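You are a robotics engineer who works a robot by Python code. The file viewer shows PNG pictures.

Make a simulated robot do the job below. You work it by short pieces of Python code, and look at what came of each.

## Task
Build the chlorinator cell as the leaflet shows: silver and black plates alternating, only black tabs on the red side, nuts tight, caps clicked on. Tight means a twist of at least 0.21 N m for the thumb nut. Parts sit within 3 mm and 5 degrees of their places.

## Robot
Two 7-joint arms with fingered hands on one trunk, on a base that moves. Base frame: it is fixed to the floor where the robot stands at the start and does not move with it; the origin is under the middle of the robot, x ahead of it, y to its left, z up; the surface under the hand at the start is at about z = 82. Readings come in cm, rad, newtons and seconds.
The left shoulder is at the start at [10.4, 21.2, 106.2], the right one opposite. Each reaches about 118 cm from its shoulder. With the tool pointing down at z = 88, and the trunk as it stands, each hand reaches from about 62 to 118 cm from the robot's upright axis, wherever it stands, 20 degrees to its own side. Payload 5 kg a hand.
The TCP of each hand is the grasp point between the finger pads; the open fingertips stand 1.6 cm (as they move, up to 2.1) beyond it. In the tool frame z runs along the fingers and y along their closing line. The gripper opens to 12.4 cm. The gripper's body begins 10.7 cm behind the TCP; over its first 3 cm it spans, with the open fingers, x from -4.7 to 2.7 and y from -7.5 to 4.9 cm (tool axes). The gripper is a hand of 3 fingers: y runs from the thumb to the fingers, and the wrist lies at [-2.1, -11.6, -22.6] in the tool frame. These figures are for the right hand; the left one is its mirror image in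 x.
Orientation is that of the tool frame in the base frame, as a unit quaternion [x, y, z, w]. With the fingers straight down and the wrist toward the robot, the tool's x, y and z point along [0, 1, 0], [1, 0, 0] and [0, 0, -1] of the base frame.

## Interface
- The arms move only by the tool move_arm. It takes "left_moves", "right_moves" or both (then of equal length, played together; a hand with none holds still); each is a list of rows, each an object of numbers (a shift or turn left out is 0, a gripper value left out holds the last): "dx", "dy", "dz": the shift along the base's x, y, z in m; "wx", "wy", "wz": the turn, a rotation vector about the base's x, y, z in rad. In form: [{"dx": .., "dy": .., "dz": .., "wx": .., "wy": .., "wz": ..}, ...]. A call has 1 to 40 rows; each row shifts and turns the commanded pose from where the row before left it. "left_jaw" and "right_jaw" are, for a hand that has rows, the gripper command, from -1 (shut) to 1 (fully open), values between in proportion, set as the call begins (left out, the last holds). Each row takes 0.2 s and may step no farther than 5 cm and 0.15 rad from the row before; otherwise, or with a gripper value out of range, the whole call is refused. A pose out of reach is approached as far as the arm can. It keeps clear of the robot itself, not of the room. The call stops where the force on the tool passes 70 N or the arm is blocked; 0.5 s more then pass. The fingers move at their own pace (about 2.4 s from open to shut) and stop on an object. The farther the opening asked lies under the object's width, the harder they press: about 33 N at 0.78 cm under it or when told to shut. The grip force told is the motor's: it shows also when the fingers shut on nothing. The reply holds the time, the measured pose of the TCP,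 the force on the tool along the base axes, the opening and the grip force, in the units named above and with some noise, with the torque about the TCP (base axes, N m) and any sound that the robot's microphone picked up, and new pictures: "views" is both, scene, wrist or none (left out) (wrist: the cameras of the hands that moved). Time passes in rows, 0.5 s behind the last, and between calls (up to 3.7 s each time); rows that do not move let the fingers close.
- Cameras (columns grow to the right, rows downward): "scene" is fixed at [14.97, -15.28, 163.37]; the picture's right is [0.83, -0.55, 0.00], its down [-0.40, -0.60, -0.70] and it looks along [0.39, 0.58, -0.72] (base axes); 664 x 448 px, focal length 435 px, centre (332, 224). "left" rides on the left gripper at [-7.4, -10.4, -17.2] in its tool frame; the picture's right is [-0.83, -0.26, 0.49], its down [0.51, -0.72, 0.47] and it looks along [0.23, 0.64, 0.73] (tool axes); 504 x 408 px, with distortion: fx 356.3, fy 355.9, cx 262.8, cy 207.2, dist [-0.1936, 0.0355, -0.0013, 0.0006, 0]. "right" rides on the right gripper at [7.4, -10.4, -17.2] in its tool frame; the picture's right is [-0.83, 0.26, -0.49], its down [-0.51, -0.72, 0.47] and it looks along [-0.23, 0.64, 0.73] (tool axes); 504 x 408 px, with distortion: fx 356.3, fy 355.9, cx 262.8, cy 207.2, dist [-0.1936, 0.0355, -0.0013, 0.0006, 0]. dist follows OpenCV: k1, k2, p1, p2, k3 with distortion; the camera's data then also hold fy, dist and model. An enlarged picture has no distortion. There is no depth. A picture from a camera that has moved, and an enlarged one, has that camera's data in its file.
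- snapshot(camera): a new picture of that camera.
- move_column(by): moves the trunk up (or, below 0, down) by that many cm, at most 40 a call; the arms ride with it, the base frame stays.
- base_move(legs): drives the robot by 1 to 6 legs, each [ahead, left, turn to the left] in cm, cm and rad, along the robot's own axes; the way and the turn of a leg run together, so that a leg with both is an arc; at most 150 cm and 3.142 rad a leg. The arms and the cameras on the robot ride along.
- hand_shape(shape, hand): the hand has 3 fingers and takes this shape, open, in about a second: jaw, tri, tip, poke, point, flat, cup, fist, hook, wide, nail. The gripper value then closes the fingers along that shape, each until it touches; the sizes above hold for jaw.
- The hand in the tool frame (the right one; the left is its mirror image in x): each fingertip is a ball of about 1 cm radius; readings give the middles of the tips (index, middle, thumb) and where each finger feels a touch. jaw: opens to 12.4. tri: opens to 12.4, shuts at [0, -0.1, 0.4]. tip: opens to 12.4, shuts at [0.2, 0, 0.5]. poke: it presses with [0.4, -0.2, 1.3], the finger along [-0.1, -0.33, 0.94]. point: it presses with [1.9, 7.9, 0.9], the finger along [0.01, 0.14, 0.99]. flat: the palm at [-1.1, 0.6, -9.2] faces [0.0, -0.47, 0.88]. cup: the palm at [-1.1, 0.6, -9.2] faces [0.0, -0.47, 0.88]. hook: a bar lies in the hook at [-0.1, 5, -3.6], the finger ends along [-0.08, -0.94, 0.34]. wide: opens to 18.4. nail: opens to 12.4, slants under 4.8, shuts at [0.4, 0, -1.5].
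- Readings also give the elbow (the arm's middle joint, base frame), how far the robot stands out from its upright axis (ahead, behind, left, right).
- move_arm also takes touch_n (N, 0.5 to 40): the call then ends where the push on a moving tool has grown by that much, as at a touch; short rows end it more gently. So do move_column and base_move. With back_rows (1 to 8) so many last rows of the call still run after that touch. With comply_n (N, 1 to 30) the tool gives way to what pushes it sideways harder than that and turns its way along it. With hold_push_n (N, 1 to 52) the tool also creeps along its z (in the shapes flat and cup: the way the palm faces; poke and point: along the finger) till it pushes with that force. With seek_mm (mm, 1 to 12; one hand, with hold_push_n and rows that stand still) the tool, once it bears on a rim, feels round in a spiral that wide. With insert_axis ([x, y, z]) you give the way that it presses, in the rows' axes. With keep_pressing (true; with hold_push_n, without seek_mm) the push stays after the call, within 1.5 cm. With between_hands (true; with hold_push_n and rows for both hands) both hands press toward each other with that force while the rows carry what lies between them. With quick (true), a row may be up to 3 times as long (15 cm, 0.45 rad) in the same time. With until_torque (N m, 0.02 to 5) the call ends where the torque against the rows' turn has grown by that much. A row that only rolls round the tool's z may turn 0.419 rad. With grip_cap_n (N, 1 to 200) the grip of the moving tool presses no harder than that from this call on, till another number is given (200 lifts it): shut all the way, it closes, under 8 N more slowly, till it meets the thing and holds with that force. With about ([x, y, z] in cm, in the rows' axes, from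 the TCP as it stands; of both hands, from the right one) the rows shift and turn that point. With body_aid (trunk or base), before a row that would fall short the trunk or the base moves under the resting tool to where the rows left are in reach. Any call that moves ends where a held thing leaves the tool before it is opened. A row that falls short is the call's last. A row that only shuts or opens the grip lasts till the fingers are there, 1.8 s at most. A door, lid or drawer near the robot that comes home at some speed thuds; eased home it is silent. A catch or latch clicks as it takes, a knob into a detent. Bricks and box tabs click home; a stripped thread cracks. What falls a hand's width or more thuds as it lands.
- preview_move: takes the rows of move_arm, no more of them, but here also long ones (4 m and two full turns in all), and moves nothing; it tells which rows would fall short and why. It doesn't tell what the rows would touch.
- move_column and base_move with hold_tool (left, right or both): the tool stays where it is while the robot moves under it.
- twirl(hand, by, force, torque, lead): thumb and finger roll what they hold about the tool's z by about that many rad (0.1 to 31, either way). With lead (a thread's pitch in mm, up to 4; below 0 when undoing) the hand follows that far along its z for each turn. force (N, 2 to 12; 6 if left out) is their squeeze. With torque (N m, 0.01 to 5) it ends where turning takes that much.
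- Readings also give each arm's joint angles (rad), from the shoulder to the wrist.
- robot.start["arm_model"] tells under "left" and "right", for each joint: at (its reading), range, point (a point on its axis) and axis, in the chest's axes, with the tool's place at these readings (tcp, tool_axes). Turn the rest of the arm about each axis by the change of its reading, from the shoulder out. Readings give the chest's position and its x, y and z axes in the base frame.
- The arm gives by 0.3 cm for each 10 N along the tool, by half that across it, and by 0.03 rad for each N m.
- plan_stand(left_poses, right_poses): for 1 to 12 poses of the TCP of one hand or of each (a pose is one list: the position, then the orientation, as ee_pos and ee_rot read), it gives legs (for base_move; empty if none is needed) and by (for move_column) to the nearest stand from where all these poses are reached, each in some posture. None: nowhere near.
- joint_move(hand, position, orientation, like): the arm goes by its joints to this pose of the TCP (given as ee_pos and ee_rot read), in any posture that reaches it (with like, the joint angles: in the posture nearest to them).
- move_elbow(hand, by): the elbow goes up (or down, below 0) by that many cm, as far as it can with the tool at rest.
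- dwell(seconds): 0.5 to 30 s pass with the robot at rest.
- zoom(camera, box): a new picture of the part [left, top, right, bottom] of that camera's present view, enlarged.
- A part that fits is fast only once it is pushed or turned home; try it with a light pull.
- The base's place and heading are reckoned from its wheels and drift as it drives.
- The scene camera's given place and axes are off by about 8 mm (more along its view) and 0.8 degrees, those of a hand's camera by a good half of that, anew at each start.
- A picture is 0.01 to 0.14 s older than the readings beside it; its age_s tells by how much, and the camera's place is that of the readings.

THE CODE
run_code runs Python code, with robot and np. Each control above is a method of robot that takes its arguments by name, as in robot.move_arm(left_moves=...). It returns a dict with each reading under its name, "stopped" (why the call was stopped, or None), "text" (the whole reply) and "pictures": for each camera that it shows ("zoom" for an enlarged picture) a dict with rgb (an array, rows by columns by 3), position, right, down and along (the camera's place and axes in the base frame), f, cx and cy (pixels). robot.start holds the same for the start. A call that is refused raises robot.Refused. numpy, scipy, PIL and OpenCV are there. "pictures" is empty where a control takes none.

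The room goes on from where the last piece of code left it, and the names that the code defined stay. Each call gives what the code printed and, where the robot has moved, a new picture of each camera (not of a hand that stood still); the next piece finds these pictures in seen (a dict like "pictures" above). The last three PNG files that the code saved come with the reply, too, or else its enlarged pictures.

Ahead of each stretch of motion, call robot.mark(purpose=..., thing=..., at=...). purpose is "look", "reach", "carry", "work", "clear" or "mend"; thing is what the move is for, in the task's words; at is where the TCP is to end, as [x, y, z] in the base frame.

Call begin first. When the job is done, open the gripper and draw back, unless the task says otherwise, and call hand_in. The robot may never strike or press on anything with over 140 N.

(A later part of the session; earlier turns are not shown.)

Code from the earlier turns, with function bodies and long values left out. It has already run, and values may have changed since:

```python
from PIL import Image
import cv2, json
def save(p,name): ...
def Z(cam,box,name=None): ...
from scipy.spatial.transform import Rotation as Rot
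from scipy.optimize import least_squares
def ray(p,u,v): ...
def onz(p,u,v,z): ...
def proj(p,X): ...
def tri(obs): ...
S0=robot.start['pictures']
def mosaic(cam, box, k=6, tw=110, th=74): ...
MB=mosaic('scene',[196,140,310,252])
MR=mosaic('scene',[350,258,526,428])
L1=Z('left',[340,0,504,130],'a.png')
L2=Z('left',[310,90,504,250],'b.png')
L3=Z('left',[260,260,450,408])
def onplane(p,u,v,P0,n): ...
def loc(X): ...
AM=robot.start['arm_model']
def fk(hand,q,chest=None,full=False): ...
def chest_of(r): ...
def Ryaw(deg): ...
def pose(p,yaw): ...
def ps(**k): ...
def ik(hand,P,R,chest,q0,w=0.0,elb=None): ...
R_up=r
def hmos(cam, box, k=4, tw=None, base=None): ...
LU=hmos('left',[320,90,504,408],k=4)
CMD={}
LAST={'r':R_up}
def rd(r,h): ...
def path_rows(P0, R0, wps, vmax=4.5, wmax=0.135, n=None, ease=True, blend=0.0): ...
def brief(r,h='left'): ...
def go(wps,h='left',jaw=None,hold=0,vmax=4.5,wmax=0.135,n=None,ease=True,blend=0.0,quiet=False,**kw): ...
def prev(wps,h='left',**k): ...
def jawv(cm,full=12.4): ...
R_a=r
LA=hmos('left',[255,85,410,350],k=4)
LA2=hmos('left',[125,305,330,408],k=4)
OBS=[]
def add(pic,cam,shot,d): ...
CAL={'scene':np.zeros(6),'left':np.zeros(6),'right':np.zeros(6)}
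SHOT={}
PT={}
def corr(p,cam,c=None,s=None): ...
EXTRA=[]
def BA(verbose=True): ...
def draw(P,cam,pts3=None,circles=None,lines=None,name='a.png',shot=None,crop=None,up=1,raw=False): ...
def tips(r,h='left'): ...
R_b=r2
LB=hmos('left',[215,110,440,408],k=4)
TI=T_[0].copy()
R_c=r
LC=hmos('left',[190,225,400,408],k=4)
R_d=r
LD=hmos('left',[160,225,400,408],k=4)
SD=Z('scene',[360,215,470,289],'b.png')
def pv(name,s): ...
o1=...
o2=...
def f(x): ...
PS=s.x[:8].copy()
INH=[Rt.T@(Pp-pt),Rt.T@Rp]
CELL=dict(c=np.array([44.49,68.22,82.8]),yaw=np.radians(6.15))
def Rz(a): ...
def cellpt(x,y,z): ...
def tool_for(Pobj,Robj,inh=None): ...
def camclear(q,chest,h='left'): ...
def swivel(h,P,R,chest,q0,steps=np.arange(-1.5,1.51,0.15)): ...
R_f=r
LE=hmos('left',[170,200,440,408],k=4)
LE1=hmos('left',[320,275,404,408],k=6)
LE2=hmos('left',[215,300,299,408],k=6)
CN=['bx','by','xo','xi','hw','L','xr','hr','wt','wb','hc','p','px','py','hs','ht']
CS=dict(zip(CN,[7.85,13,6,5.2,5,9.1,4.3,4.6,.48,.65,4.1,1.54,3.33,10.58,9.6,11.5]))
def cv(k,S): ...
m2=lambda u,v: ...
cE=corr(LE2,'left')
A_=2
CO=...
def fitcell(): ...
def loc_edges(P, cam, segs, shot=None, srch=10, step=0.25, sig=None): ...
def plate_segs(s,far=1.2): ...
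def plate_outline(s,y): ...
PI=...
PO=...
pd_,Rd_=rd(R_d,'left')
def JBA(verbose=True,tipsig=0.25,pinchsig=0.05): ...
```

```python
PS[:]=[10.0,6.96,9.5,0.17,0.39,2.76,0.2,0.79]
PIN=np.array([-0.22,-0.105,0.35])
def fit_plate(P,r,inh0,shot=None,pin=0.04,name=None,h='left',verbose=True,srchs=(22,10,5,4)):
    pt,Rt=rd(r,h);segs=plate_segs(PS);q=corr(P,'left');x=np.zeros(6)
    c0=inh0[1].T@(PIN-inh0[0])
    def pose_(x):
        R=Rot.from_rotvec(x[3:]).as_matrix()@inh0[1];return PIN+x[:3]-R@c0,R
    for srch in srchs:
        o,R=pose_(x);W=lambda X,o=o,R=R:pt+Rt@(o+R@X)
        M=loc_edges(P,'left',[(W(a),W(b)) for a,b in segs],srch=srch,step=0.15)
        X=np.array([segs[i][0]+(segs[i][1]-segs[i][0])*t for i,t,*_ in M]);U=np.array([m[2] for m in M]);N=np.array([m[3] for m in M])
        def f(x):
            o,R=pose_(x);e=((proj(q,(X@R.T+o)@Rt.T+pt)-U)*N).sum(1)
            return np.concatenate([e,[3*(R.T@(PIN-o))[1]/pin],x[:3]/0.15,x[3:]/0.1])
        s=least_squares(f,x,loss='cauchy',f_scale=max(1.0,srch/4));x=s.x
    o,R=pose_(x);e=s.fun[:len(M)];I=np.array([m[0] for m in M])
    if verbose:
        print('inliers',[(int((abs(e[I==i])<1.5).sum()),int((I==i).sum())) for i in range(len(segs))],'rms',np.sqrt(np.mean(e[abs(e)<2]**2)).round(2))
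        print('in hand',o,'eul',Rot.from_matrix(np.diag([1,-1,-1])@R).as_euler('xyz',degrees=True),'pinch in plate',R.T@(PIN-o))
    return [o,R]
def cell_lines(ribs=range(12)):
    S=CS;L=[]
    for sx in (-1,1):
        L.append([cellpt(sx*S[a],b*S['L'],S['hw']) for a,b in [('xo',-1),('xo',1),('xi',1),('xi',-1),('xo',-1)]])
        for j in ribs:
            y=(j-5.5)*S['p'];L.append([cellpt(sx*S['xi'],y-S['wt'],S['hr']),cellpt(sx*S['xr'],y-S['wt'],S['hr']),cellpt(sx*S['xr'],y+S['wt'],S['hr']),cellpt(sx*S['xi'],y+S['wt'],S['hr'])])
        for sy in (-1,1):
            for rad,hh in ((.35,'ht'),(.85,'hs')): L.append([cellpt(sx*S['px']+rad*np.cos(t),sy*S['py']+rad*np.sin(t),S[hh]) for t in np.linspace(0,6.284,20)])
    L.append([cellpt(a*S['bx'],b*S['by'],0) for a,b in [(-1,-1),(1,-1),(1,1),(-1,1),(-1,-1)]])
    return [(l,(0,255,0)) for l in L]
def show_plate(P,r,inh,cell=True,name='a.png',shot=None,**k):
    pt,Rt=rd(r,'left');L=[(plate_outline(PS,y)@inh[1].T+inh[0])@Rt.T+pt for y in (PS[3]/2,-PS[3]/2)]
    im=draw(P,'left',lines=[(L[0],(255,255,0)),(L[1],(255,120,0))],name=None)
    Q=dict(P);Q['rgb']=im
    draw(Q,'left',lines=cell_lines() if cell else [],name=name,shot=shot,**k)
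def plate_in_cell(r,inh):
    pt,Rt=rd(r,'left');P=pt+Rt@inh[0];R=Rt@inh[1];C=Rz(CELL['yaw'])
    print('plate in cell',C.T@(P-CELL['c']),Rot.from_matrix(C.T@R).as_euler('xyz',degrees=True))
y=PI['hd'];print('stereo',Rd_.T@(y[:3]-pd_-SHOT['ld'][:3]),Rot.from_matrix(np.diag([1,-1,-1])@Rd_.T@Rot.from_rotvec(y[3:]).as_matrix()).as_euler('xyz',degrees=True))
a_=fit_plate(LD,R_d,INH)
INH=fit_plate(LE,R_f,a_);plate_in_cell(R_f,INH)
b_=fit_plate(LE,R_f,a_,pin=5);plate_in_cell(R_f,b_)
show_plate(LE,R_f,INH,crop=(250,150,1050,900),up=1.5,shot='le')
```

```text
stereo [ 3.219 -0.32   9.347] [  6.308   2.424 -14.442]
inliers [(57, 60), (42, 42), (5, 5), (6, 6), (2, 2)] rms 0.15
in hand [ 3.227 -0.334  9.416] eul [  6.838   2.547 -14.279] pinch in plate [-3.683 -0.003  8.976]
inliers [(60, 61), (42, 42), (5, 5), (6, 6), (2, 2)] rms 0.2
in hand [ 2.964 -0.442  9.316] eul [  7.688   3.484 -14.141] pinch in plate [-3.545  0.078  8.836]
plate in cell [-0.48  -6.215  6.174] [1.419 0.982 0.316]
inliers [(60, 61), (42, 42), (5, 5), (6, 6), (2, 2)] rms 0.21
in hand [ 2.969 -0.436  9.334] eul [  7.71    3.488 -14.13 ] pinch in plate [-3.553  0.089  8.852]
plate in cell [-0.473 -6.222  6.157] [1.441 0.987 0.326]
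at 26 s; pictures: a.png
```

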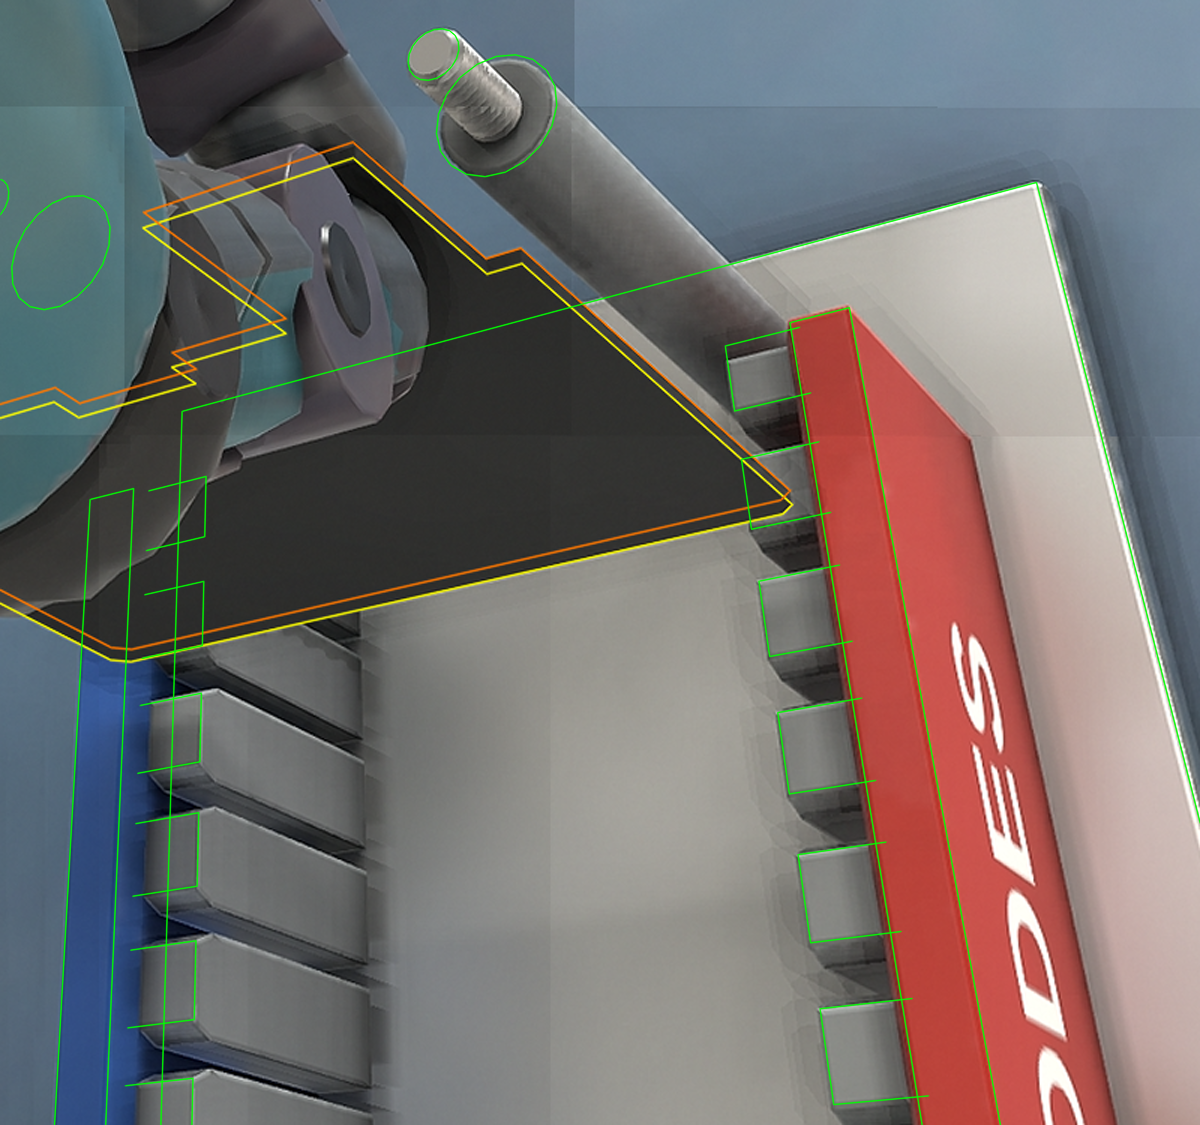

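```python
from matplotlib.path import Path as MPath
```

```text
Traceback (most recent call last):
  File "code35", line 2, in <module>
    from matplotlib.path import Path as MPath
ModuleNotFoundError: No module named 'matplotlib'
at 26 s; pictures: none, as the robot has not moved
```

```python
_raw=S0['left']
def _nrm(uv):
    K=np.array([[_raw['f'],0,_raw['cx']],[0,_raw['fy'],_raw['cy']],[0,0,1.]])
    return cv2.undistortPoints(np.array(uv,float)[None],K,np.array(_raw['dist']))[0].astype(np.float32)
HANDMASK=_nrm([(0,118),(130,80),(192,86),(202,120),(262,213),(290,256),(295,302),(257,332),(225,340),(170,323),(100,279),(42,373),(0,404)])
def inpoly(poly,p): return cv2.pointPolygonTest(np.asarray(poly,np.float32),(float(p[0]),float(p[1])),False)>0
PLACED=[]  # (slot y, flip)
def placed_poses():
    return [(cellpt(0,y,0),Rz(CELL['yaw']+(np.pi if fl else 0))) for y,fl in PLACED]
def visible(q,X,plates=(),mask=True,walls=True):
    o=q['position'];d=X-o;c=np.array([d@q['right'],d@q['down'],d@q['along']])
    if mask and inpoly(HANDMASK,c[:2]/c[2]): return False
    ol=plate_outline(PS,0)[:,[0,2]].astype(np.float32)
    for P,R in plates:
        a=R.T@(o-P);b=R.T@(X-P)
        for yy in (-.25,.25):
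            if (a[1]-yy)*(b[1]-yy)<0:
                t=(yy-a[1])/(b[1]-a[1]);x=a+(b-a)*t
                if cv2.pointPolygonTest(ol,(float(x[0]),float(x[2])),True)>-0.15: return False
    C=Rz(CELL['yaw']);a=C.T@(o-CELL['c']);b=C.T@(X-CELL['c']);S=CS
    ts=np.linspace(0.15,14,60)/np.linalg.norm(b-a);pp=b+(a-b)*ts[:,None]
    if walls and ((abs(pp[:,0])>S['xi']-.03)&(abs(pp[:,0])<S['xo']+.03)&(abs(pp[:,1])<S['L'])&(pp[:,2]<S['hw'])).any(): return False
    if ((np.hypot(abs(pp[:,0])-S['px'],abs(pp[:,1])-S['py'])<1.0)&(pp[:,2]<S['ht'])).any(): return False
    return True
def cell_segs(q):
    S=CS;L=[];cc=Rz(CELL['yaw']).T@(q['position']-CELL['c'])
    for sx in (-1,1):
        for y0 in np.arange(-9,8.9,1.0):
            L.append(((sx*S['xo'],y0,S['hw']),(sx*S['xo'],y0+1,S['hw']),1))
            if sx*cc[0]>S['xi']: L.append(((sx*S['xi'],y0,S['hw']),(sx*S['xi'],y0+1,S['hw']),1))
        sy=-np.sign(cc[1])
        L.append(((sx*(S['xi']+.1),sy*S['L'],S['hw']),(sx*(S['xo']-.1),sy*S['L'],S['hw']),1))
        for j in range(1,11):
            y=(j-5.5)*S['p'];sy=-np.sign(cc[1]-y)
            L.append(((sx*(S['xr']+.08),y+sy*S['wt'],S['hr']),(sx*(S['xr']+.65),y+sy*S['wt'],S['hr']),1))
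    sy=-np.sign(cc[1])
    for x0 in np.arange(-7.5,7.4,1.0): L.append(((x0,sy*S['by'],0),(x0+1,sy*S['by'],0),.5))
    return [(np.array(a,float),np.array(b,float),w) for a,b,w in L]
def fit_cell(P,plates=(),verbose=True,srchs=(14,7,4),mask=True,sg=(.15,.15,.1,.002,.002,.004)):
    # returns the cell pose as this picture's (calibrated) camera sees it
    q=corr(P,'left');x=np.zeros(6);C0=Rz(CELL['yaw']);c0=CELL['c']
    segs=[s for s in cell_segs(q) if all(visible(q,c0+C0@X,list(plates)+placed_poses(),mask) for X in s[:2])]
    pose_=lambda x:(c0+C0@x[:3],C0@Rot.from_rotvec(x[3:]).as_matrix())
    for srch in srchs:
        o,R=pose_(x)
        M=loc_edges(P,'left',[(o+R@a,o+R@b) for a,b,w in segs],srch=srch,step=0.2)
        X=np.array([segs[i][0]+(segs[i][1]-segs[i][0])*t for i,t,*_ in M]);U=np.array([m[2] for m in M]);N=np.array([m[3] for m in M]);Wt=np.array([segs[m[0]][2] for m in M])
        def f(x):
            o,R=pose_(x);return np.concatenate([((proj(q,X@R.T+o)-U)*N).sum(1)*Wt*.5,x/np.array(sg)])
        s=least_squares(f,x,loss='cauchy',f_scale=max(1.0,srch/6));x=s.x
    e=s.fun[:len(M)]/Wt*2
    if verbose: print('cell fit: n',len(M),'inl',int((abs(e)<2).sum()),'shift',x[:3],'rot mrad',x[3:]*1000)
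    return pose_(x)
def now():
    r=robot.snapshot(camera='left');return r
rs=now();print([k for k in rs if k!='pictures'][:12],rs.get('t'))
LG=hmos('left',[200,230,420,408],k=4)
def measure(P,r,inh,name=None,verbose=True):
    inh=fit_plate(P,r,inh,verbose=verbose);pt,Rt=rd(r,'left');Pp,Rp=pt+Rt@inh[0],Rt@inh[1]
    co,cR=fit_cell(P,[(Pp,Rp)],verbose=verbose)
    rel=(cR.T@(Pp-co),cR.T@Rp)
    print('plate in cell',rel[0],Rot.from_matrix(rel[1]).as_euler('xyz',degrees=True))
    if name:
        keep=dict(CELL);CELL['c']=co;CELL['yaw']=np.arctan2(cR[1,0],cR[0,0]);show_plate(P,r,inh,name=name);CELL.update(keep)
    return inh,rel,(co,cR)
INH,rel,cp=measure(LG,rs if 'left_ee_pos' in rs else R_f,INH,'a.png')
```

```text
['stopped', 'text', 'taken'] None
inliers [(61, 61), (42, 42), (5, 5), (6, 6), (2, 2)] rms 0.22
in hand [ 2.958 -0.45   9.298] eul [  7.687   3.505 -14.156] pinch in plate [-3.539  0.069  8.818]
cell fit: n 152 inl 151 shift [-0.054 -0.015 -0.019] rot mrad [-0.229  1.559 -1.756]
plate in cell [-0.434 -6.195  6.208] [1.431 0.911 0.399]
at 26 s; pictures: a.png
```

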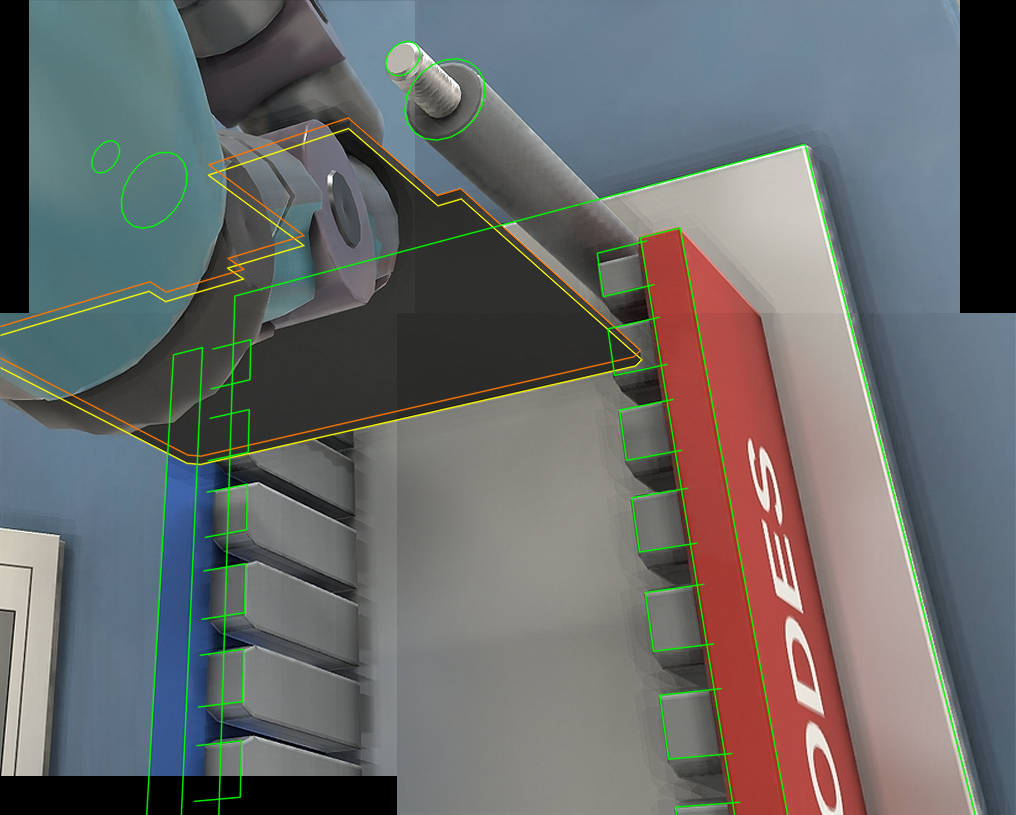

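```python
def camR(P): 
    U,_,Vt=np.linalg.svd(np.array([P['right'],P['down'],P['along']],float).T);return U@Vt
_p,_R=rd(R_d,'left');CT=(_R.T@(LD['position']-_p),_R.T@camR(LD));print(CT[0])
def rpic(P):
    R=camR(P)@CT[1].T;return {'left_ee_pos':P['position']-R@CT[0],'left_ee_rot':Rot.from_matrix(R).as_quat()}
def aim(r,inh,cp,y,z,flip,x=0.0):
    pt,Rt=rd(r,'left');Pd=cp[0]+cp[1]@np.array([x,y,z]);Rd=Rz(np.arctan2(cp[1][1,0],cp[1][0,0])+(np.pi if flip else 0))
    P,R=tool_for(Pd,Rd,inh)
    return CMD['left'][0]+(P-pt),R@Rt.T@CMD['left'][1]
w=aim(rpic(LG),INH,cp,-6.4,5.45,False)
r=go([w],vmax=1.0,hold=1)
LG=hmos('left',[200,230,420,408],k=4)
INH,rel,cp=measure(LG,rpic(LG),INH,'a.png');print(LAST['r']['left_elbow'])
```

```text
[ -7.208 -10.613 -17.14 ]
left t 26.9 pos [42.13 61.69 97.17] rpy [  1.44  -8.4  -70.12] cmd [42.206 61.616 97.111] F [0.8, -0.6, -0.1] T [-0.03, 0.03, -0.03] open 0.01 gf 32.5 stopped None
   >> left_touch: [[-0.13, -0.03, 0.39], -, [-0.18, -0.15, 0.25]]
   >> left joints allow a turn about the tool's z of: [1.92, -3.84]
inliers [(58, 61), (42, 42), (5, 5), (6, 6), (2, 2)] rms 0.24
in hand [ 3.121 -0.504  9.437] eul [  7.736   3.522 -14.218] pinch in plate [-3.693 -0.001  8.958]
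cell fit: n 153 inl 152 shift [ 0.036  0.008 -0.154] rot mrad [-0.435  1.235 -0.473]
plate in cell [ 0.165 -6.303  5.311] [-0.144 -0.041 -0.075]
[-4.86, 67.56, 123.46]
at 27 s; pictures: scene, left, a.png
```

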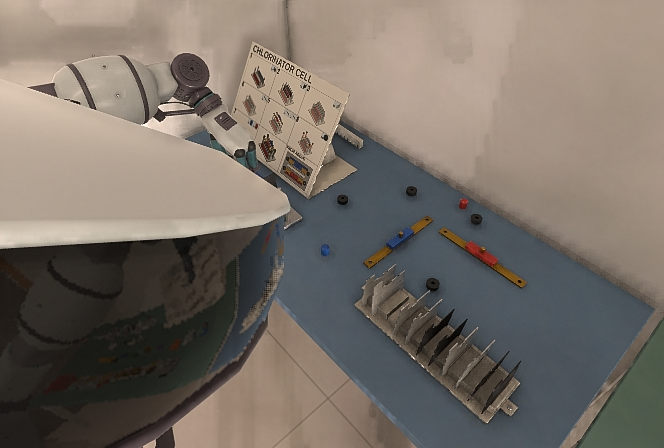

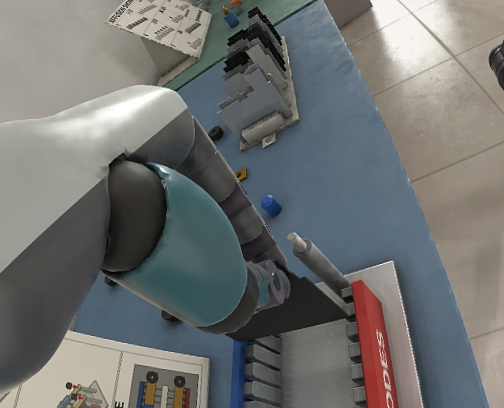

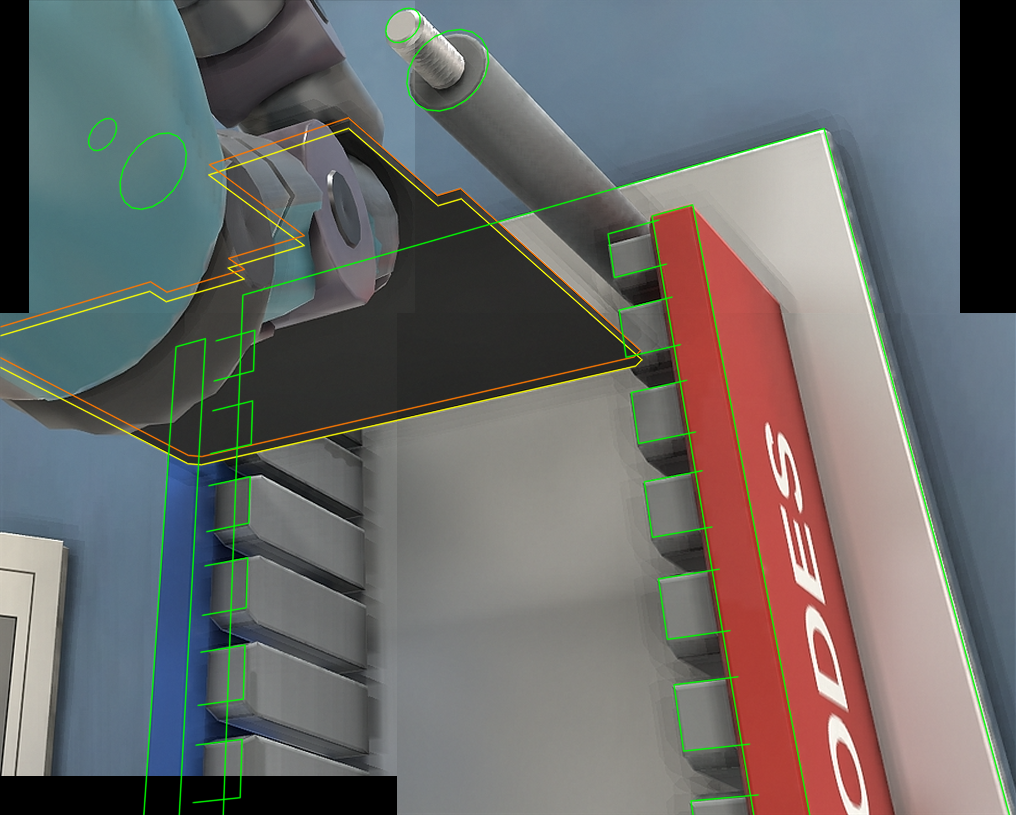

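```python
for nm,P,rr_ in [('start',S0['left'],robot.start),('L3',L3,robot.start),('lu',LU,R_up),('la',LA,R_a),('lb',LB,R_b),('lc',LC,R_c),('ld',LD,R_d),('le',LE,R_f),('lg',LG,LAST['r'])]:
    _p,_R=rd(rr_,'left');print(nm,_R.T@(P['position']-_p),(_R.T@camR(P))[:,2].round(4),(_R.T@camR(P))[:,0].round(4),P['position'],P.get('spread'))
print(rs['text'],rs['taken'])
```

```text
start [ -7.179 -10.35  -17.21 ] [0.234 0.641 0.731] [-0.831 -0.259  0.493] [ 34.17  51.94 130.28] None
L3 [ -7.179 -10.35  -17.21 ] [0.234 0.641 0.731] [-0.831 -0.259  0.493] [ 34.17  51.94 130.28] None
lu [ -7.224 -10.384 -17.175] [0.232 0.641 0.732] [-0.831 -0.26   0.492] [ 34.28  52.04 155.11] (array([0., 0., 0.]), array([0., 0., 0.]))
la [ -7.314 -10.483 -17.128] [0.232 0.642 0.731] [-0.828 -0.264  0.495] [ 39.44  35.28 129.21] (array([0., 0., 0.]), array([0., 0., 0.]))
lb [ -7.341 -10.468 -17.281] [0.229 0.64  0.733] [-0.83  -0.266  0.491] [ 43.47  27.91 113.82] (array([0., 0., 0.]), array([0., 0., 0.]))
lc [ -7.192 -10.65  -17.217] [0.231 0.641 0.732] [-0.83  -0.264  0.492] [ 43.63  28.13 108.92] (array([0., 0., 0.]), array([0., 0., 0.]))
ld [ -7.208 -10.613 -17.14 ] [0.231 0.641 0.732] [-0.829 -0.264  0.493] [ 43.6   28.01 120.97] (array([0., 0., 0.]), array([0., 0., 0.]))
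le [ -7.373 -10.521 -17.257] [0.232 0.64  0.733] [-0.83  -0.263  0.492] [ 30.24  70.44 113.89] (array([0., 0., 0.]), array([0., 0., 0.]))
lg [ -7.292 -10.558 -17.083] [0.235 0.641 0.731] [-0.83  -0.258  0.494] [ 30.48  71.21 112.34] (array([0., 0., 0.]), array([0., 0., 0.]))
taken
at 27 s; pictures: none, as the robot has not moved
```

```python
pairs=[(L3,robot.start),(LU,R_up),(LA,R_a),(LB,R_b),(LC,R_c),(LD,R_d),(LE,R_f),(LG,LAST['r'])]
ts=[];Rs=[]
for P,rr_ in pairs:
    _p,_R=rd(rr_,'left');ts.append(_R.T@(P['position']-_p));Rs.append(_R.T@camR(P))
CT=(np.mean(ts,0),Rot.from_matrix(np.array(Rs)).mean().as_matrix());print(CT)
def tie(P,r):
    _p,_R=rd(r,'left');Rc=_R@CT[1];P.update(position=_p+_R@CT[0],right=Rc[:,0],down=Rc[:,1],along=Rc[:,2]);return P
for P,rr_ in pairs+[(L1,robot.start),(L2,robot.start),(LA2,R_a),(LE1,R_f),(LE2,R_f)]: tie(P,rr_)
def look(box=(200,230,420,408),k=4): return tie(hmos('left',list(box),k=k),LAST['r'])
JBA(tipsig=0.15,pinchsig=0.08)
PS[:]=[10.0,6.96,9.5,0.17,0.39,2.76,0.2,0.79]
a_=fit_plate(LD,R_d,INH);a_=fit_plate(LE,R_f,INH)
INH,rel,cp=measure(LG,LAST['r'],INH)
```

```text
(array([ -7.265, -10.503, -17.186]), array([[-0.83 ,  0.508,  0.232],
       [-0.262, -0.722,  0.641],
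       [ 0.493,  0.471,  0.732]]))
rms 0.7246095043291785 cost 140.6453614941995 tail [-0.069 -1.436 -0.329 -0.137  0.448  0.659]
  big (('rib', -1, 2, 1, 't'), 'le') [2.031 4.896]
  big ('hdsn_F', 'ld') [4.39  0.835]
scene [ 0.426 -0.6   -0.17 ] [-4.555  1.277  4.126] sd [0.155 0.162 0.204]
left [-0.37   0.395  0.63 ] [-3.772  2.749  7.906] sd [0.106 0.098 0.124]
right [ 0.435 -0.176 -0.451] [-6.586 -4.619 -1.126] sd [0.192 0.224 0.163]
la [-0.     0.026 -0.086] [ 0.101 -1.992 -0.591]
lb [-0.031 -0.047  0.097] [-1.582  0.055 -1.287]
lc [ 0.048 -0.001 -0.016] [ 0.422  0.4   -0.592]
ld [-0.008  0.047 -0.005] [ 1.339 -0.213 -0.101]
le [-0.02  -0.01   0.017] [-0.251  0.339 -0.182]
left0 [-0.034  0.034 -0.008] [0.263 0.199 2.833]
lu [ 0.046 -0.019  0.006] [-0.91   0.416  0.734]
right0 [-0.012 -0.029  0.003] [-0.54   0.139 -0.069]
ru [0.013 0.026 0.003] [0.574 0.104 0.069]
cell [44.676 68.139 82.832] 5.993258436687591 {'bx': 7.9, 'by': 12.89, 'xo': 6.09, 'xi': 5.28, 'hw': 4.99, 'L': 9.15, 'xr': 4.21, 'hr': 4.6, 'wt': 0.46, 'wb': 0.65, 'hc': 4.16, 'p': 1.6, 'px': 3.4, 'py': 10.57, 'hs': 9.55, 'ht': 11.18}
plate [9.974 6.942 9.489 0.172 0.383 2.743 0.194 0.787] {'p1new': array([55.786, 22.914, 82.542, -0.056, -0.003,  0.142]), 'p1old': array([55.738, 22.95 , 82.553,  0.044,  0.006,  0.14 ]), 'hd': array([55.829, 20.143, 94.77 ,  0.113,  0.04 , -0.04 ])}
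inliers [(57, 60), (42, 42), (5, 5), (6, 6), (2, 2)] rms 0.15
in hand [ 3.091 -0.209  9.136] eul [  6.755   2.535 -14.185] pinch in plate [-3.57   0.11   8.684]
inliers [(60, 61), (42, 42), (5, 5), (6, 6), (2, 2)] rms 0.2
in hand [ 2.993 -0.368  9.164] eul [  7.614   3.452 -14.137] pinch in plate [-3.577  0.111  8.676]
inliers [(58, 61), (42, 42), (5, 5), (6, 6), (2, 2)] rms 0.25
in hand [ 2.987 -0.376  9.165] eul [  7.659   3.51  -14.121] pinch in plate [-3.578  0.112  8.674]
cell fit: n 153 inl 151 shift [ 0.011 -0.006 -0.012] rot mrad [-0.131  0.577 -5.182]
plate in cell [ 0.166 -6.298  5.305] [-0.131  0.017 -0.077]
at 27 s; pictures: none, as the robot has not moved
```

```python
w1=aim(LAST['r'],INH,cp,-6.4,5.15,False);w2=aim(LAST['r'],INH,cp,-6.4,0.1,False)
r=go([w1,w2],vmax=0.5,touch_n=4,ease=False)
LG=look();INH2,rel2,cp2=measure(LG,LAST['r'],INH,'a.png')
```

```text
left t 29.5 pos [42.01 61.47 91.98] rpy [  1.83  -8.13 -70.03] cmd [42.043 61.469 91.903] F [-0.1, 0.2, -1.0] T [-0.01, 0.01, -0.01] open 0.01 gf 32.8 stopped None
   >> left_touch: [[-0.22, -0.04, 0.38], -, [-0.24, -0.2, 0.32]]
   >> left joints allow a turn about the tool's z of: [1.92, -3.84]
inliers [(43, 47), (17, 20), (5, 5), (6, 6), (2, 2)] rms 0.4
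in hand [ 3.047 -0.051 10.479] eul [  9.711   6.043 -14.57 ] pinch in plate [-4.224  0.885  9.729]
cell fit: n 134 inl 132 shift [-0.033 -0.016  0.034] rot mrad [ 1.376 -1.057 -3.366]
plate in cell [ 0.33  -6.897 -1.156] [ 2.223  2.255 -0.811]
at 30 s; pictures: scene, left, a.png
```

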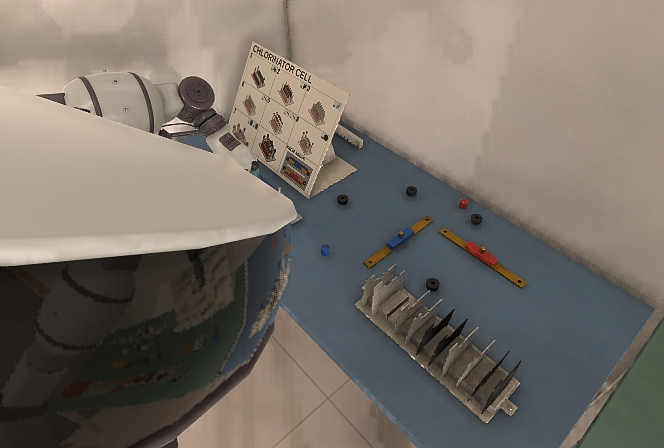

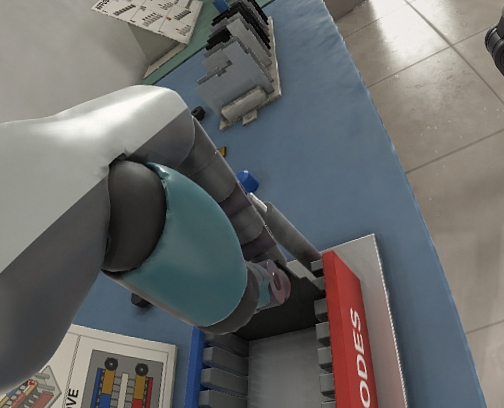

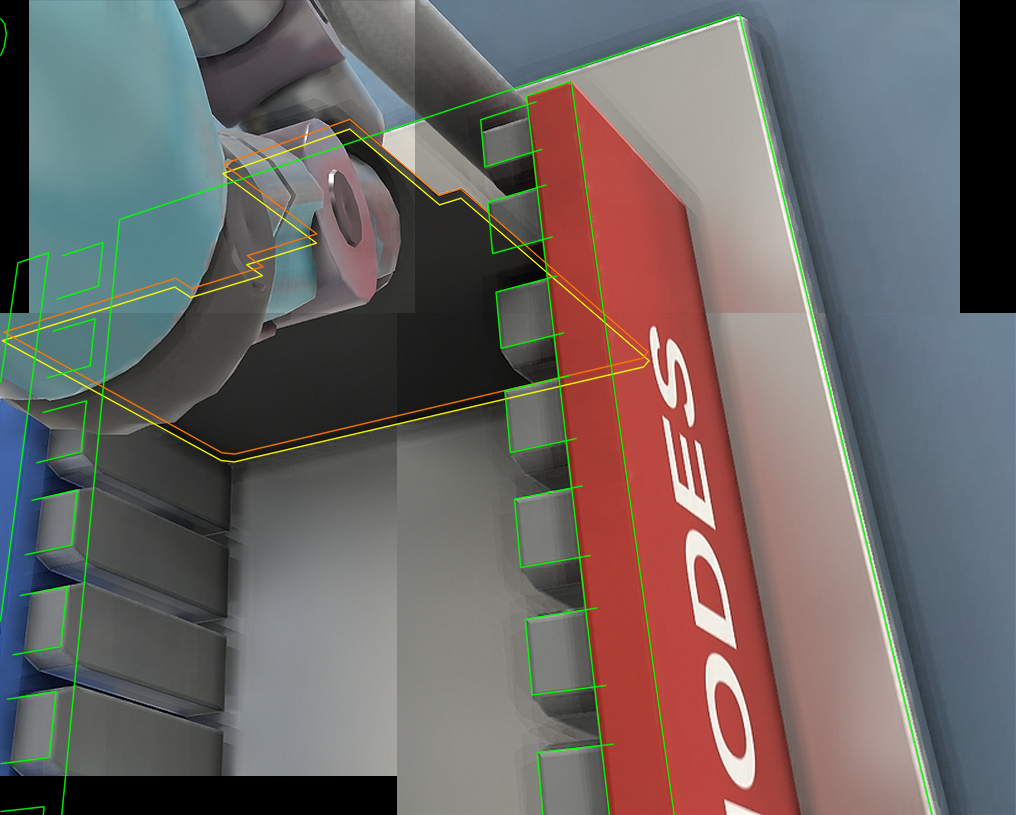

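```python
RACK=dict(c=np.array([55.76,22.93,82.55]),yaw=0.1435,p=3.085)
print([ (k,PT[k].round(2)) for k in ['p0bot','p1bot','p2bot','p5bot','p6bot','p9bot','p10bot','rk_nl','rk_nr']])
d=PT['p10bot']-PT['p0bot'];RACK['yaw']=np.arctan2(d[1],d[0])+np.pi/2;RACK['p']=np.linalg.norm(d)/10;print(RACK)
def rack_pose(i,th,dx=0,dy=0):
    C=Rz(RACK['yaw']);return RACK['c']+C@np.array([dx,-(i-1)*RACK['p']+dy,0]),C@Rot.from_rotvec([th,0,0]).as_matrix()
def gradimg(P):
    im=cv2.GaussianBlur(P['rgb'].astype(np.float32),(0,0),1.0)
    return cv2.Sobel(im,cv2.CV_32F,1,0)/8,cv2.Sobel(im,cv2.CV_32F,0,1)/8
def edge_score(q,G,segs,n=14,cap=14):
    sc=0
    for A,B in segs:
        uv=proj(q,A+(B-A)*((np.arange(n)+.5)/n)[:,None]).astype(np.float32);t=uv[-1]-uv[0];t/=np.linalg.norm(t)
        gx=cv2.remap(G[0],uv[:,:1],uv[:,1:],cv2.INTER_LINEAR)[:,0];gy=cv2.remap(G[1],uv[:,:1],uv[:,1:],cv2.INTER_LINEAR)[:,0]
        sc+=np.sqrt(np.minimum(np.linalg.norm(-t[1]*gx+t[0]*gy,axis=1),cap*3)).mean()*np.linalg.norm(B-A)
    return sc
RL={}
def fit_rack(ids,name='a.png'):
    P=mosaic('scene',[350,258,526,428]);q=corr(P,'scene');G=gradimg(P);W,Hs,Ht,t,ta,tb,ch,nw=PS;L=[]
    for i in ids:
        best=(-1,)
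        base=[((-W/2+ta,y,Ht),(-W/2+tb,y,Ht)) for y in (t/2,-t/2)]+[((nw,y,Hs),(W/2,y,Hs)) for y in (t/2,-t/2)]+[((-W/2,t/2,1),(-W/2,t/2,Hs)),((-W/2+ta,t/2,Hs),(-W/2+ta,t/2,Ht)),((W/2,-t/2,4),(W/2,-t/2,Hs))]
        for th in np.arange(-.07,.0701,.004):
            for dx in (-.1,0,.1):
                o,R=rack_pose(i,th,dx);s=edge_score(q,G,[(o+R@np.array(a),o+R@np.array(b)) for a,b in base])
                if s>best[0]: best=(s,th,dx)
        RL[i]=best[1:];o,R=rack_pose(i,*RL[i]);L.append((plate_outline(PS,-t/2)@R.T+o,(0,255,0)))
        print(i,np.round(best,3),'tab',(o+R@np.array([-W/2+(ta+tb)/2,0,Ht])).round(2), ((PT[f'p{i}a']+PT[f'p{i}b'])/2).round(2) if f'p{i}a' in PT and f'p{i}b' in PT else '')
    if name: draw(P,'scene',lines=L,name=name)
fit_rack([0,1,3,4,5,6,7,8,9,10])
```

```text
[('p0bot', array([50.44, 25.3 , 82.58])), ('p1bot', array([50.92, 22.27, 82.51])), ('p2bot', array([51.34, 19.16, 82.47])), ('p5bot', array([52.75,  9.95, 82.39])), ('p6bot', array([53.12,  6.85, 82.51])), ('p9bot', array([54.49, -2.38, 82.53])), ('p10bot', array([54.91, -5.45, 82.52])), ('rk_nl', array([49.52, 26.76, 82.52])), ('rk_nr', array([54.4 , -7.01, 82.5 ]))]
{'c': array([55.76, 22.93, 82.55]), 'yaw': np.float64(0.1444164160534105), 'p': np.float64(3.1073062553745836)}
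0 [106.097   0.038   0.   ] tab [51.98 25.15 92.04] [52.   25.12 92.04]
1 [114.116  -0.058   0.1  ] tab [52.39 23.   92.03] [52.43 22.06 92.06]
3 [108.065   0.042  -0.1  ] tab [53.22 15.88 92.04] [53.3  15.95 92.1 ]
4 [119.511   0.034  -0.1  ] tab [53.66 12.88 92.04] [53.76 12.87 92.07]
5 [97.037  0.034 -0.1  ] tab [54.11  9.8  92.04] [54.18  9.83 92.09]
6 [92.068  0.034 -0.1  ] tab [54.55  6.73 92.04] [54.69  6.6  91.88]
7 [111.569  -0.058  -0.1  ] tab [54.88  4.52 92.03] [54.95  4.49 92.08]
8 [103.37    0.034  -0.1  ] tab [55.45  0.58 92.04] [55.51  0.57 92.06]
9 [85.221  0.03  -0.1  ] tab [55.89 -2.46 92.05] 
10 [89.955 -0.058 -0.1  ] tab [56.22 -4.71 92.03]
at 30 s; pictures: a.png
```

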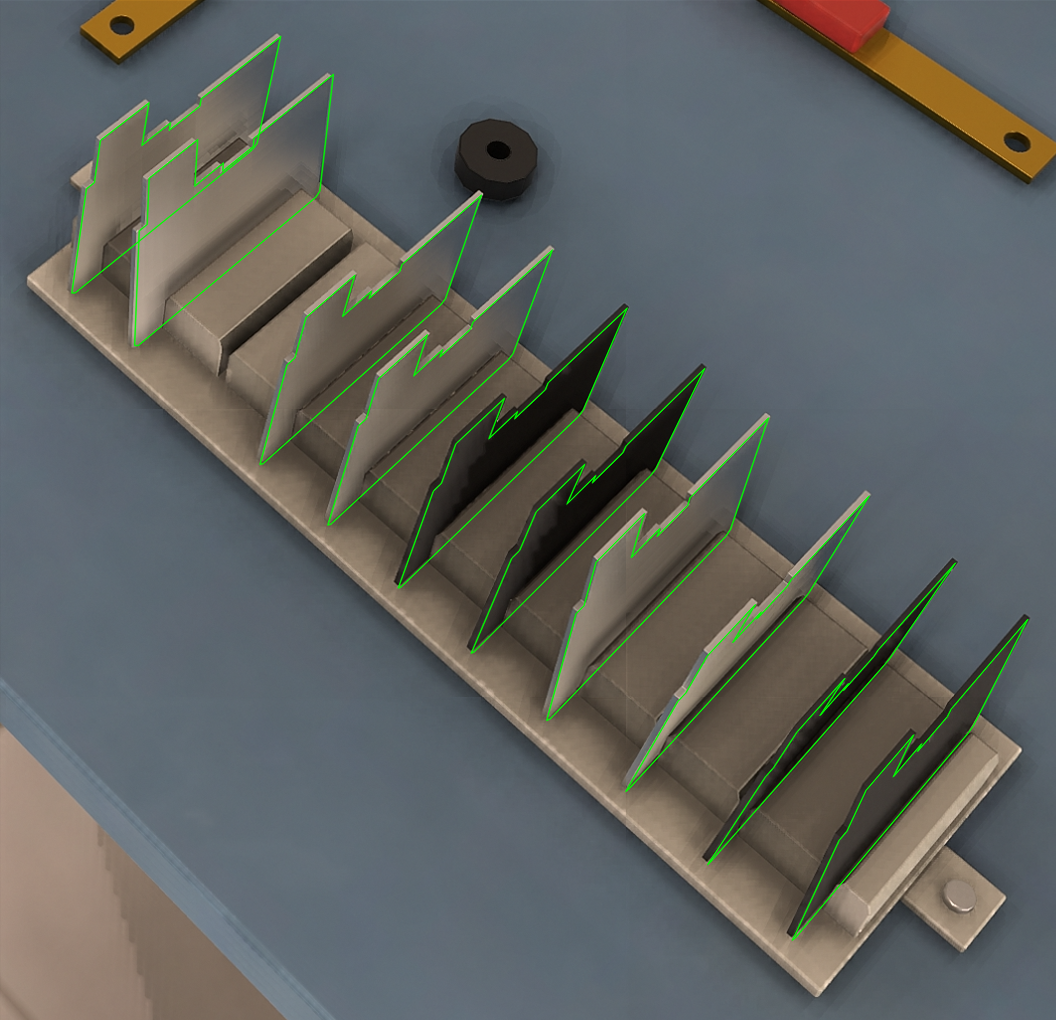

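```python
JO=jawv(0.75)
def release(y,flip,name):
    robot.mark(purpose='clear',thing=name,at=list(CMD['left'][0]+[0,0,8]))
    r=robot.move_arm(left_moves=[dict(dx=0.)],left_jaw=JO);LAST['r']=r;brief(r);print(r['left_fingertips'])
    PLACED.append((y,flip))
def grasp_pose(i,yaw=-74):
    o,R=rack_pose(i,*RL[i]);W,Hs,Ht,t,ta,tb,ch,nw=PS
    X=o+R@np.array([-W/2+(ta+tb)/2+0.15,0,Ht-1.05]);Rg=Ryaw(yaw)
    return X-Rg@np.array([-0.2,-0.08,0.42]),Rg
def to_rack(i,name,via=None):
    Pg,Rg=grasp_pose(i);robot.mark(purpose='reach',thing=name,at=list(Pg))
    P0,R0=CMD['left']
    up=np.array([P0[0],P0[1],max(P0[2]+1,101.5)])
    wps=[(up,R0)]+(via or [])+[(np.array([Pg[0],Pg[1]+2,101.]),Rg),(np.array([Pg[0],Pg[1],95.0]),Rg)]
    r=go(wps,blend=2.5,hold=1);print('elbow',r['left_elbow']);return r
def pick(i):
    Pg,Rg=grasp_pose(i);err=rd(LAST['r'],'left')[0]-CMD['left'][0]
    r=go([(Pg-err*0.5,Rg)],touch_n=4,vmax=0.5,ease=False,quiet=True)
    if r['stopped']: return False
    print('at',r['left_ee_pos'],'want',Pg,'F',r['left_contact_force'])
    r=robot.move_arm(left_moves=[dict(dx=0.)]*2,left_jaw=-1);LAST['r']=r;brief(r);print(r['left_fingertips']);return True
release(-6.4,False,'first black plate')
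r=to_rack(5,'second black plate')
LH=look((215,150,420,380))
o,R=rack_pose(5,*RL[5]);draw(LH,'left',lines=[plate_outline(PS,PS[3]/2)@R.T+o],circles=[(t,1.) for t in tips(r)],name='a.png')
```

```text
left t 30.9 pos [41.95 61.49 91.97] rpy [  1.83  -8.13 -70.03] cmd [42.043 61.469 91.903] F [0.4, -0.2, 0.5] T [0.03, -0.03, -0.01] open 1.04 gf 0.0 stopped None
   >> left joints allow a turn about the tool's z of: [1.92, -3.84]
[[-0.37, 1.23, 0.51], [1.32, -0.39, -7.03], [0.01, -1.43, 0.2]]
left t 34.9 pos [54.29  9.81 95.3 ] rpy [ -0.1    0.13 -74.13] cmd [54.465  9.838 95.   ] F [-0.3, 0.4, -0.4] T [-0.01, -0.01, 0.03] open 0.59 gf 0.0 stopped None
   >> left joints allow a turn about the tool's z of: [0.0, 0.0]
elbow [36.43, 56.07, 139.74]
at 35 s; pictures: scene, left, a.png
```

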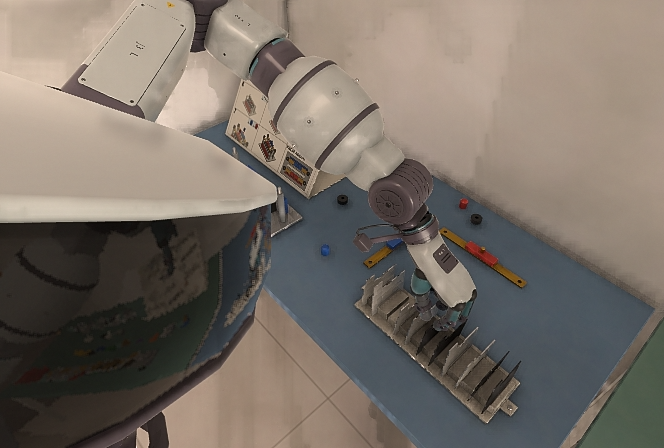

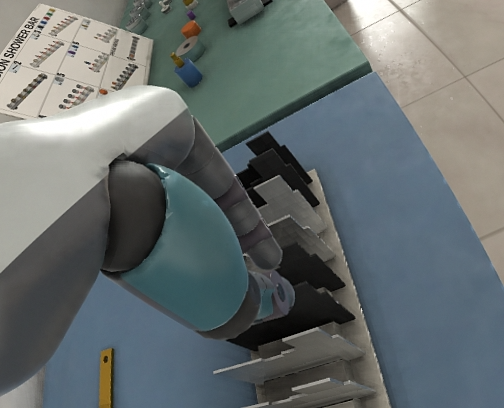

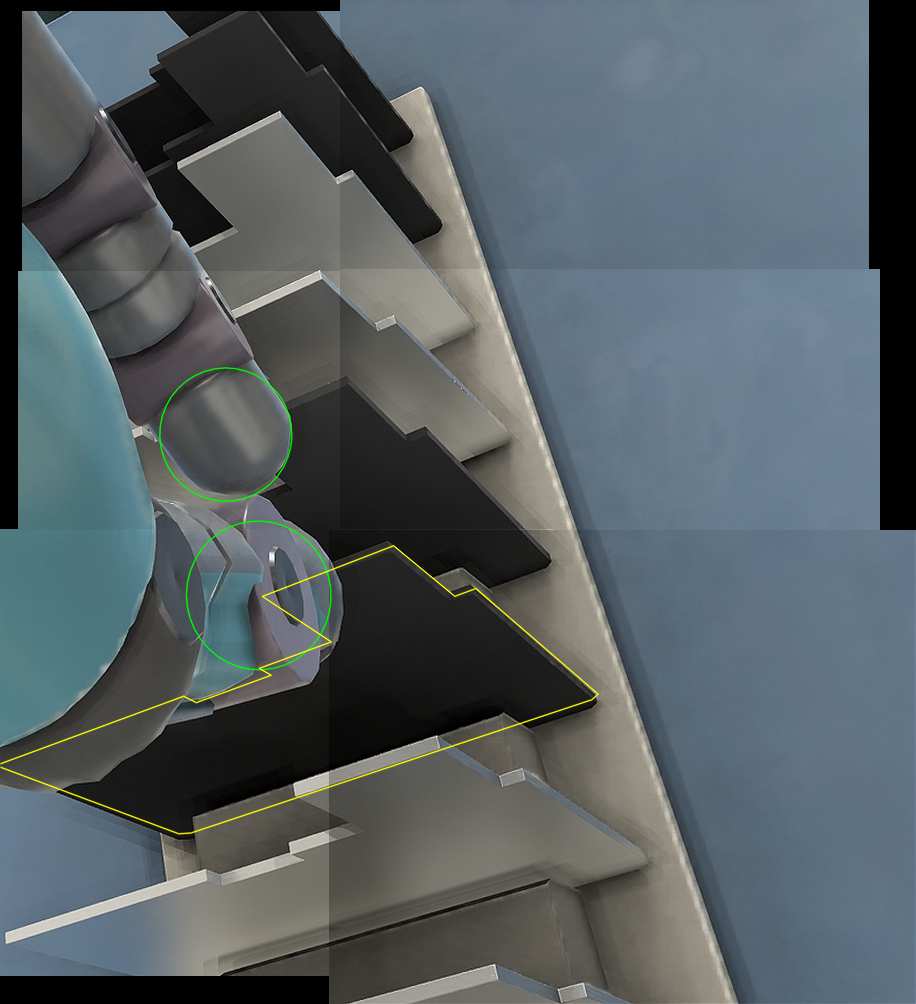

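```python
print(LAST['r']['text']);print(AM['left']['range'])
Pg,Rg=grasp_pose(5);prev([(Pg,Rg)],vmax=0.5)
for k,q,el,mg in swivel('left',Pg,Rg,chest_of(LAST['r']),LAST['r']['left_joint angles']): print(k,q.round(2),el.round(0),round(mg,2))
```

```text
t: 34.9
left_ee_pos: [54.29, 9.81, 95.3]
left_ee_rot: [0.99, 0.138, -0.001, -0.001]
left_contact_force: [-0.3, 0.4, -0.4]
left_torque: [-0.01, -0.01, 0.03]
left_opening: 0.59
left_finger_force: 0.0
left_shape: tip
left_fingertips: [[-0.27, 1.31, 0.58], [1.28, -0.4, -5.69], [-0.05, -1.41, 0.35]]
left_joint angles: [-0.902, 2.264, 0.836, 2.15, 1.606, -0.419, -0.169]
left_elbow: [36.43, 56.07, 139.74]
right_ee_pos: [60.2, -26.12, 132.05]
right_ee_rot: [0.708, 0.707, -0.001, -0.001]
right_contact_force: [0.0, 0.0, -0.9]
right_torque: [0.01, -0.01, 0.0]
right_opening: 12.37
right_finger_force: 0.1
right_shape: jaw
right_fingertips: [[0.93, 7.1, 0.41], [-1.63, 7.15, 0.46], [-0.03, -7.27, 0.21]]
right_joint angles: [2.079, 1.129, -1.196, 2.155, 1.374, -1.63, 0.983]
right_elbow: [28.04, -63.26, 136.42]
left joints allow a turn about the tool's z of: [0.0, 0.0]
trunk travel left (down, up): [-50.0, 6.3]
robot x, y, heading: [-0.19, 0.18, -0.001]
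stands out: [69.7, 26.0, 65.5, 71.7]
chest position: [3.05, -0.08, 131.99]
chest axes: [[0.9431, 0.0, -0.3326], [0.0, 1.0, 0.0], [0.3326, 0.0, 0.9431]]
[[-1.15192, 2.96706], [-0.40143, 2.56563], [-2.56563, 2.56563], [0.03491, 2.51327], [-2.86234, 2.86234], [-2.00713, 2.00713], [-3.00197, 3.00197]]
every row is in reach
left fingertips at the last pose, as now bent (base frame): [[54.5, 8.5, 90.9], [55.6, 10.6, 97.2], [54.1, 11.2, 91.2]]
-12 [-0.7   2.56  0.42  2.12  2.99 -0.02 -1.42] [ 42.  46. 149.] -0.13
-11 [-0.7   2.56  0.42  2.12  2.85 -0.02 -1.28] [ 42.  46. 149.] 0.0
-10 [-0.71  2.56  0.42  2.12  2.71 -0.02 -1.14] [ 42.  46. 149.] 0.01
-9 [-0.71  2.56  0.43  2.12  2.56 -0.02 -1.  ] [ 42.  46. 149.] 0.01
-8 [-0.71  2.56  0.43  2.12  2.42 -0.02 -0.86] [ 42.  46. 149.] 0.01
-7 [-0.71  2.55  0.43  2.12  2.28 -0.02 -0.72] [ 42.  46. 149.] 0.01
-6 [-0.71  2.55  0.44  2.12  2.14 -0.03 -0.58] [ 42.  47. 149.] 0.02
-5 [-0.72  2.54  0.45  2.12  1.99 -0.04 -0.44] [ 42.  47. 148.] 0.03
-4 [-0.73  2.52  0.46  2.12  1.85 -0.05 -0.31] [ 41.  47. 148.] 0.04
-3 [-0.75  2.49  0.5   2.12  1.72 -0.09 -0.19] [ 41.  49. 147.] 0.07
-2 [-0.79  2.44  0.57  2.12  1.63 -0.16 -0.13] [ 40.  51. 145.] 0.13
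-1 [-0.86  2.36  0.68  2.12  1.57 -0.26 -0.12] [ 39.  53. 141.] 0.21
1 [-1.06  2.23  0.94  2.12  1.49 -0.45 -0.15] [ 37.  57. 135.] 0.09
2 [-1.17  2.19  1.08  2.12  1.47 -0.54 -0.16] [ 35.  58. 132.] -0.02
at 35 s; pictures: scene
```

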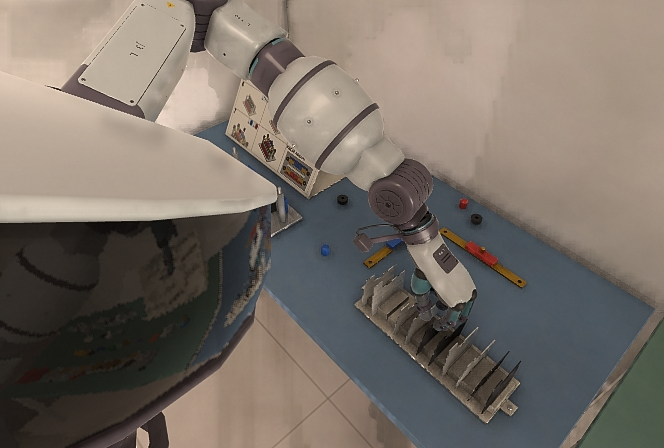

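```python
def pick(i,dy=0.08,yaw=-74):
    Pg,Rg=grasp_pose(i,yaw);Pg=Pg+[0,dy,0]
    r=go([(Pg+[0,0,1.8],Rg),(Pg-[0,0,.1],Rg)],touch_n=4,vmax=0.5,ease=False,quiet=True)
    if r['stopped']: return False
    print('at',r['left_ee_pos'],'want',Pg,'F',r['left_contact_force'],'open',r['left_opening'])
    e=Pg-np.array(r['left_ee_pos'])
    if np.linalg.norm(e)>0.45: print('off by',e);return False
    r=robot.move_arm(left_moves=[dict(dx=0.)]*2,left_jaw=-1);LAST['r']=r;brief(r);print(r['left_fingertips'])
    return r['left_finger_force']>15
ok=pick(5)
if ok:
    robot.mark(purpose='carry',thing='second black plate',at=list(cellpt(-3.4,-3.2,9)))
    r=go([(CMD['left'][0]+[0,0,12.5],CMD['left'][1])],vmax=2.2,hold=1);print(r['left_fingertips'],r['left_joint angles'])
    LH=look()
    INH=fit_plate(LH,r,INH,srchs=(40,22,10,5,4));show_plate(LH,r,INH,cell=False)
```

```text
at [54.58, 9.92, 91.56] want [54.465  9.918 91.415] F [-0.3, 0.4, 0.0] open 0.59
left t 38.0 pos [54.57  9.91 91.56] rpy [ -0.1    0.13 -74.02] cmd [54.465  9.918 91.315] F [0.1, 0.0, -0.4] T [-0.04, 0.0, 0.05] open 0.03 gf 33.2 stopped None
   >> left_touch: [[-0.31, -0.1, 0.48], -, [-0.09, -0.33, 0.31]]
   >> left joints allow a turn about the tool's z of: [0.0, 0.0]
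[[-0.43, 0.45, 0.49], [1.3, -0.53, -6.23], [0.03, -1.08, 0.41]]
left t 40.2 pos [ 54.62   9.86 104.02] rpy [ -0.1    0.13 -74.13] cmd [ 54.465   9.918 103.815] F [0.1, -0.1, -0.9] T [0.0, 0.02, -0.03] open 0.03 gf 32.9 stopped None
   >> left_touch: [[-0.23, -0.08, 0.48], -, [-0.17, -0.22, 0.38]]
   >> left joints allow a turn about the tool's z of: [2.094, -0.175]
[[-0.43, 0.45, 0.49], [1.3, -0.32, -7.09], [0.13, -0.98, 0.28]] [-0.78, 2.217, 0.906, 2.185, 1.791, -0.546, -0.244]
inliers [(57, 60), (41, 42), (5, 5), (6, 6), (2, 2)] rms 0.24
in hand [ 3.002 -0.038  8.973] eul [  5.45    1.558 -15.85 ] pinch in plate [-3.351 -0.001  8.574]
at 40 s; pictures: scene, left, a.png
```

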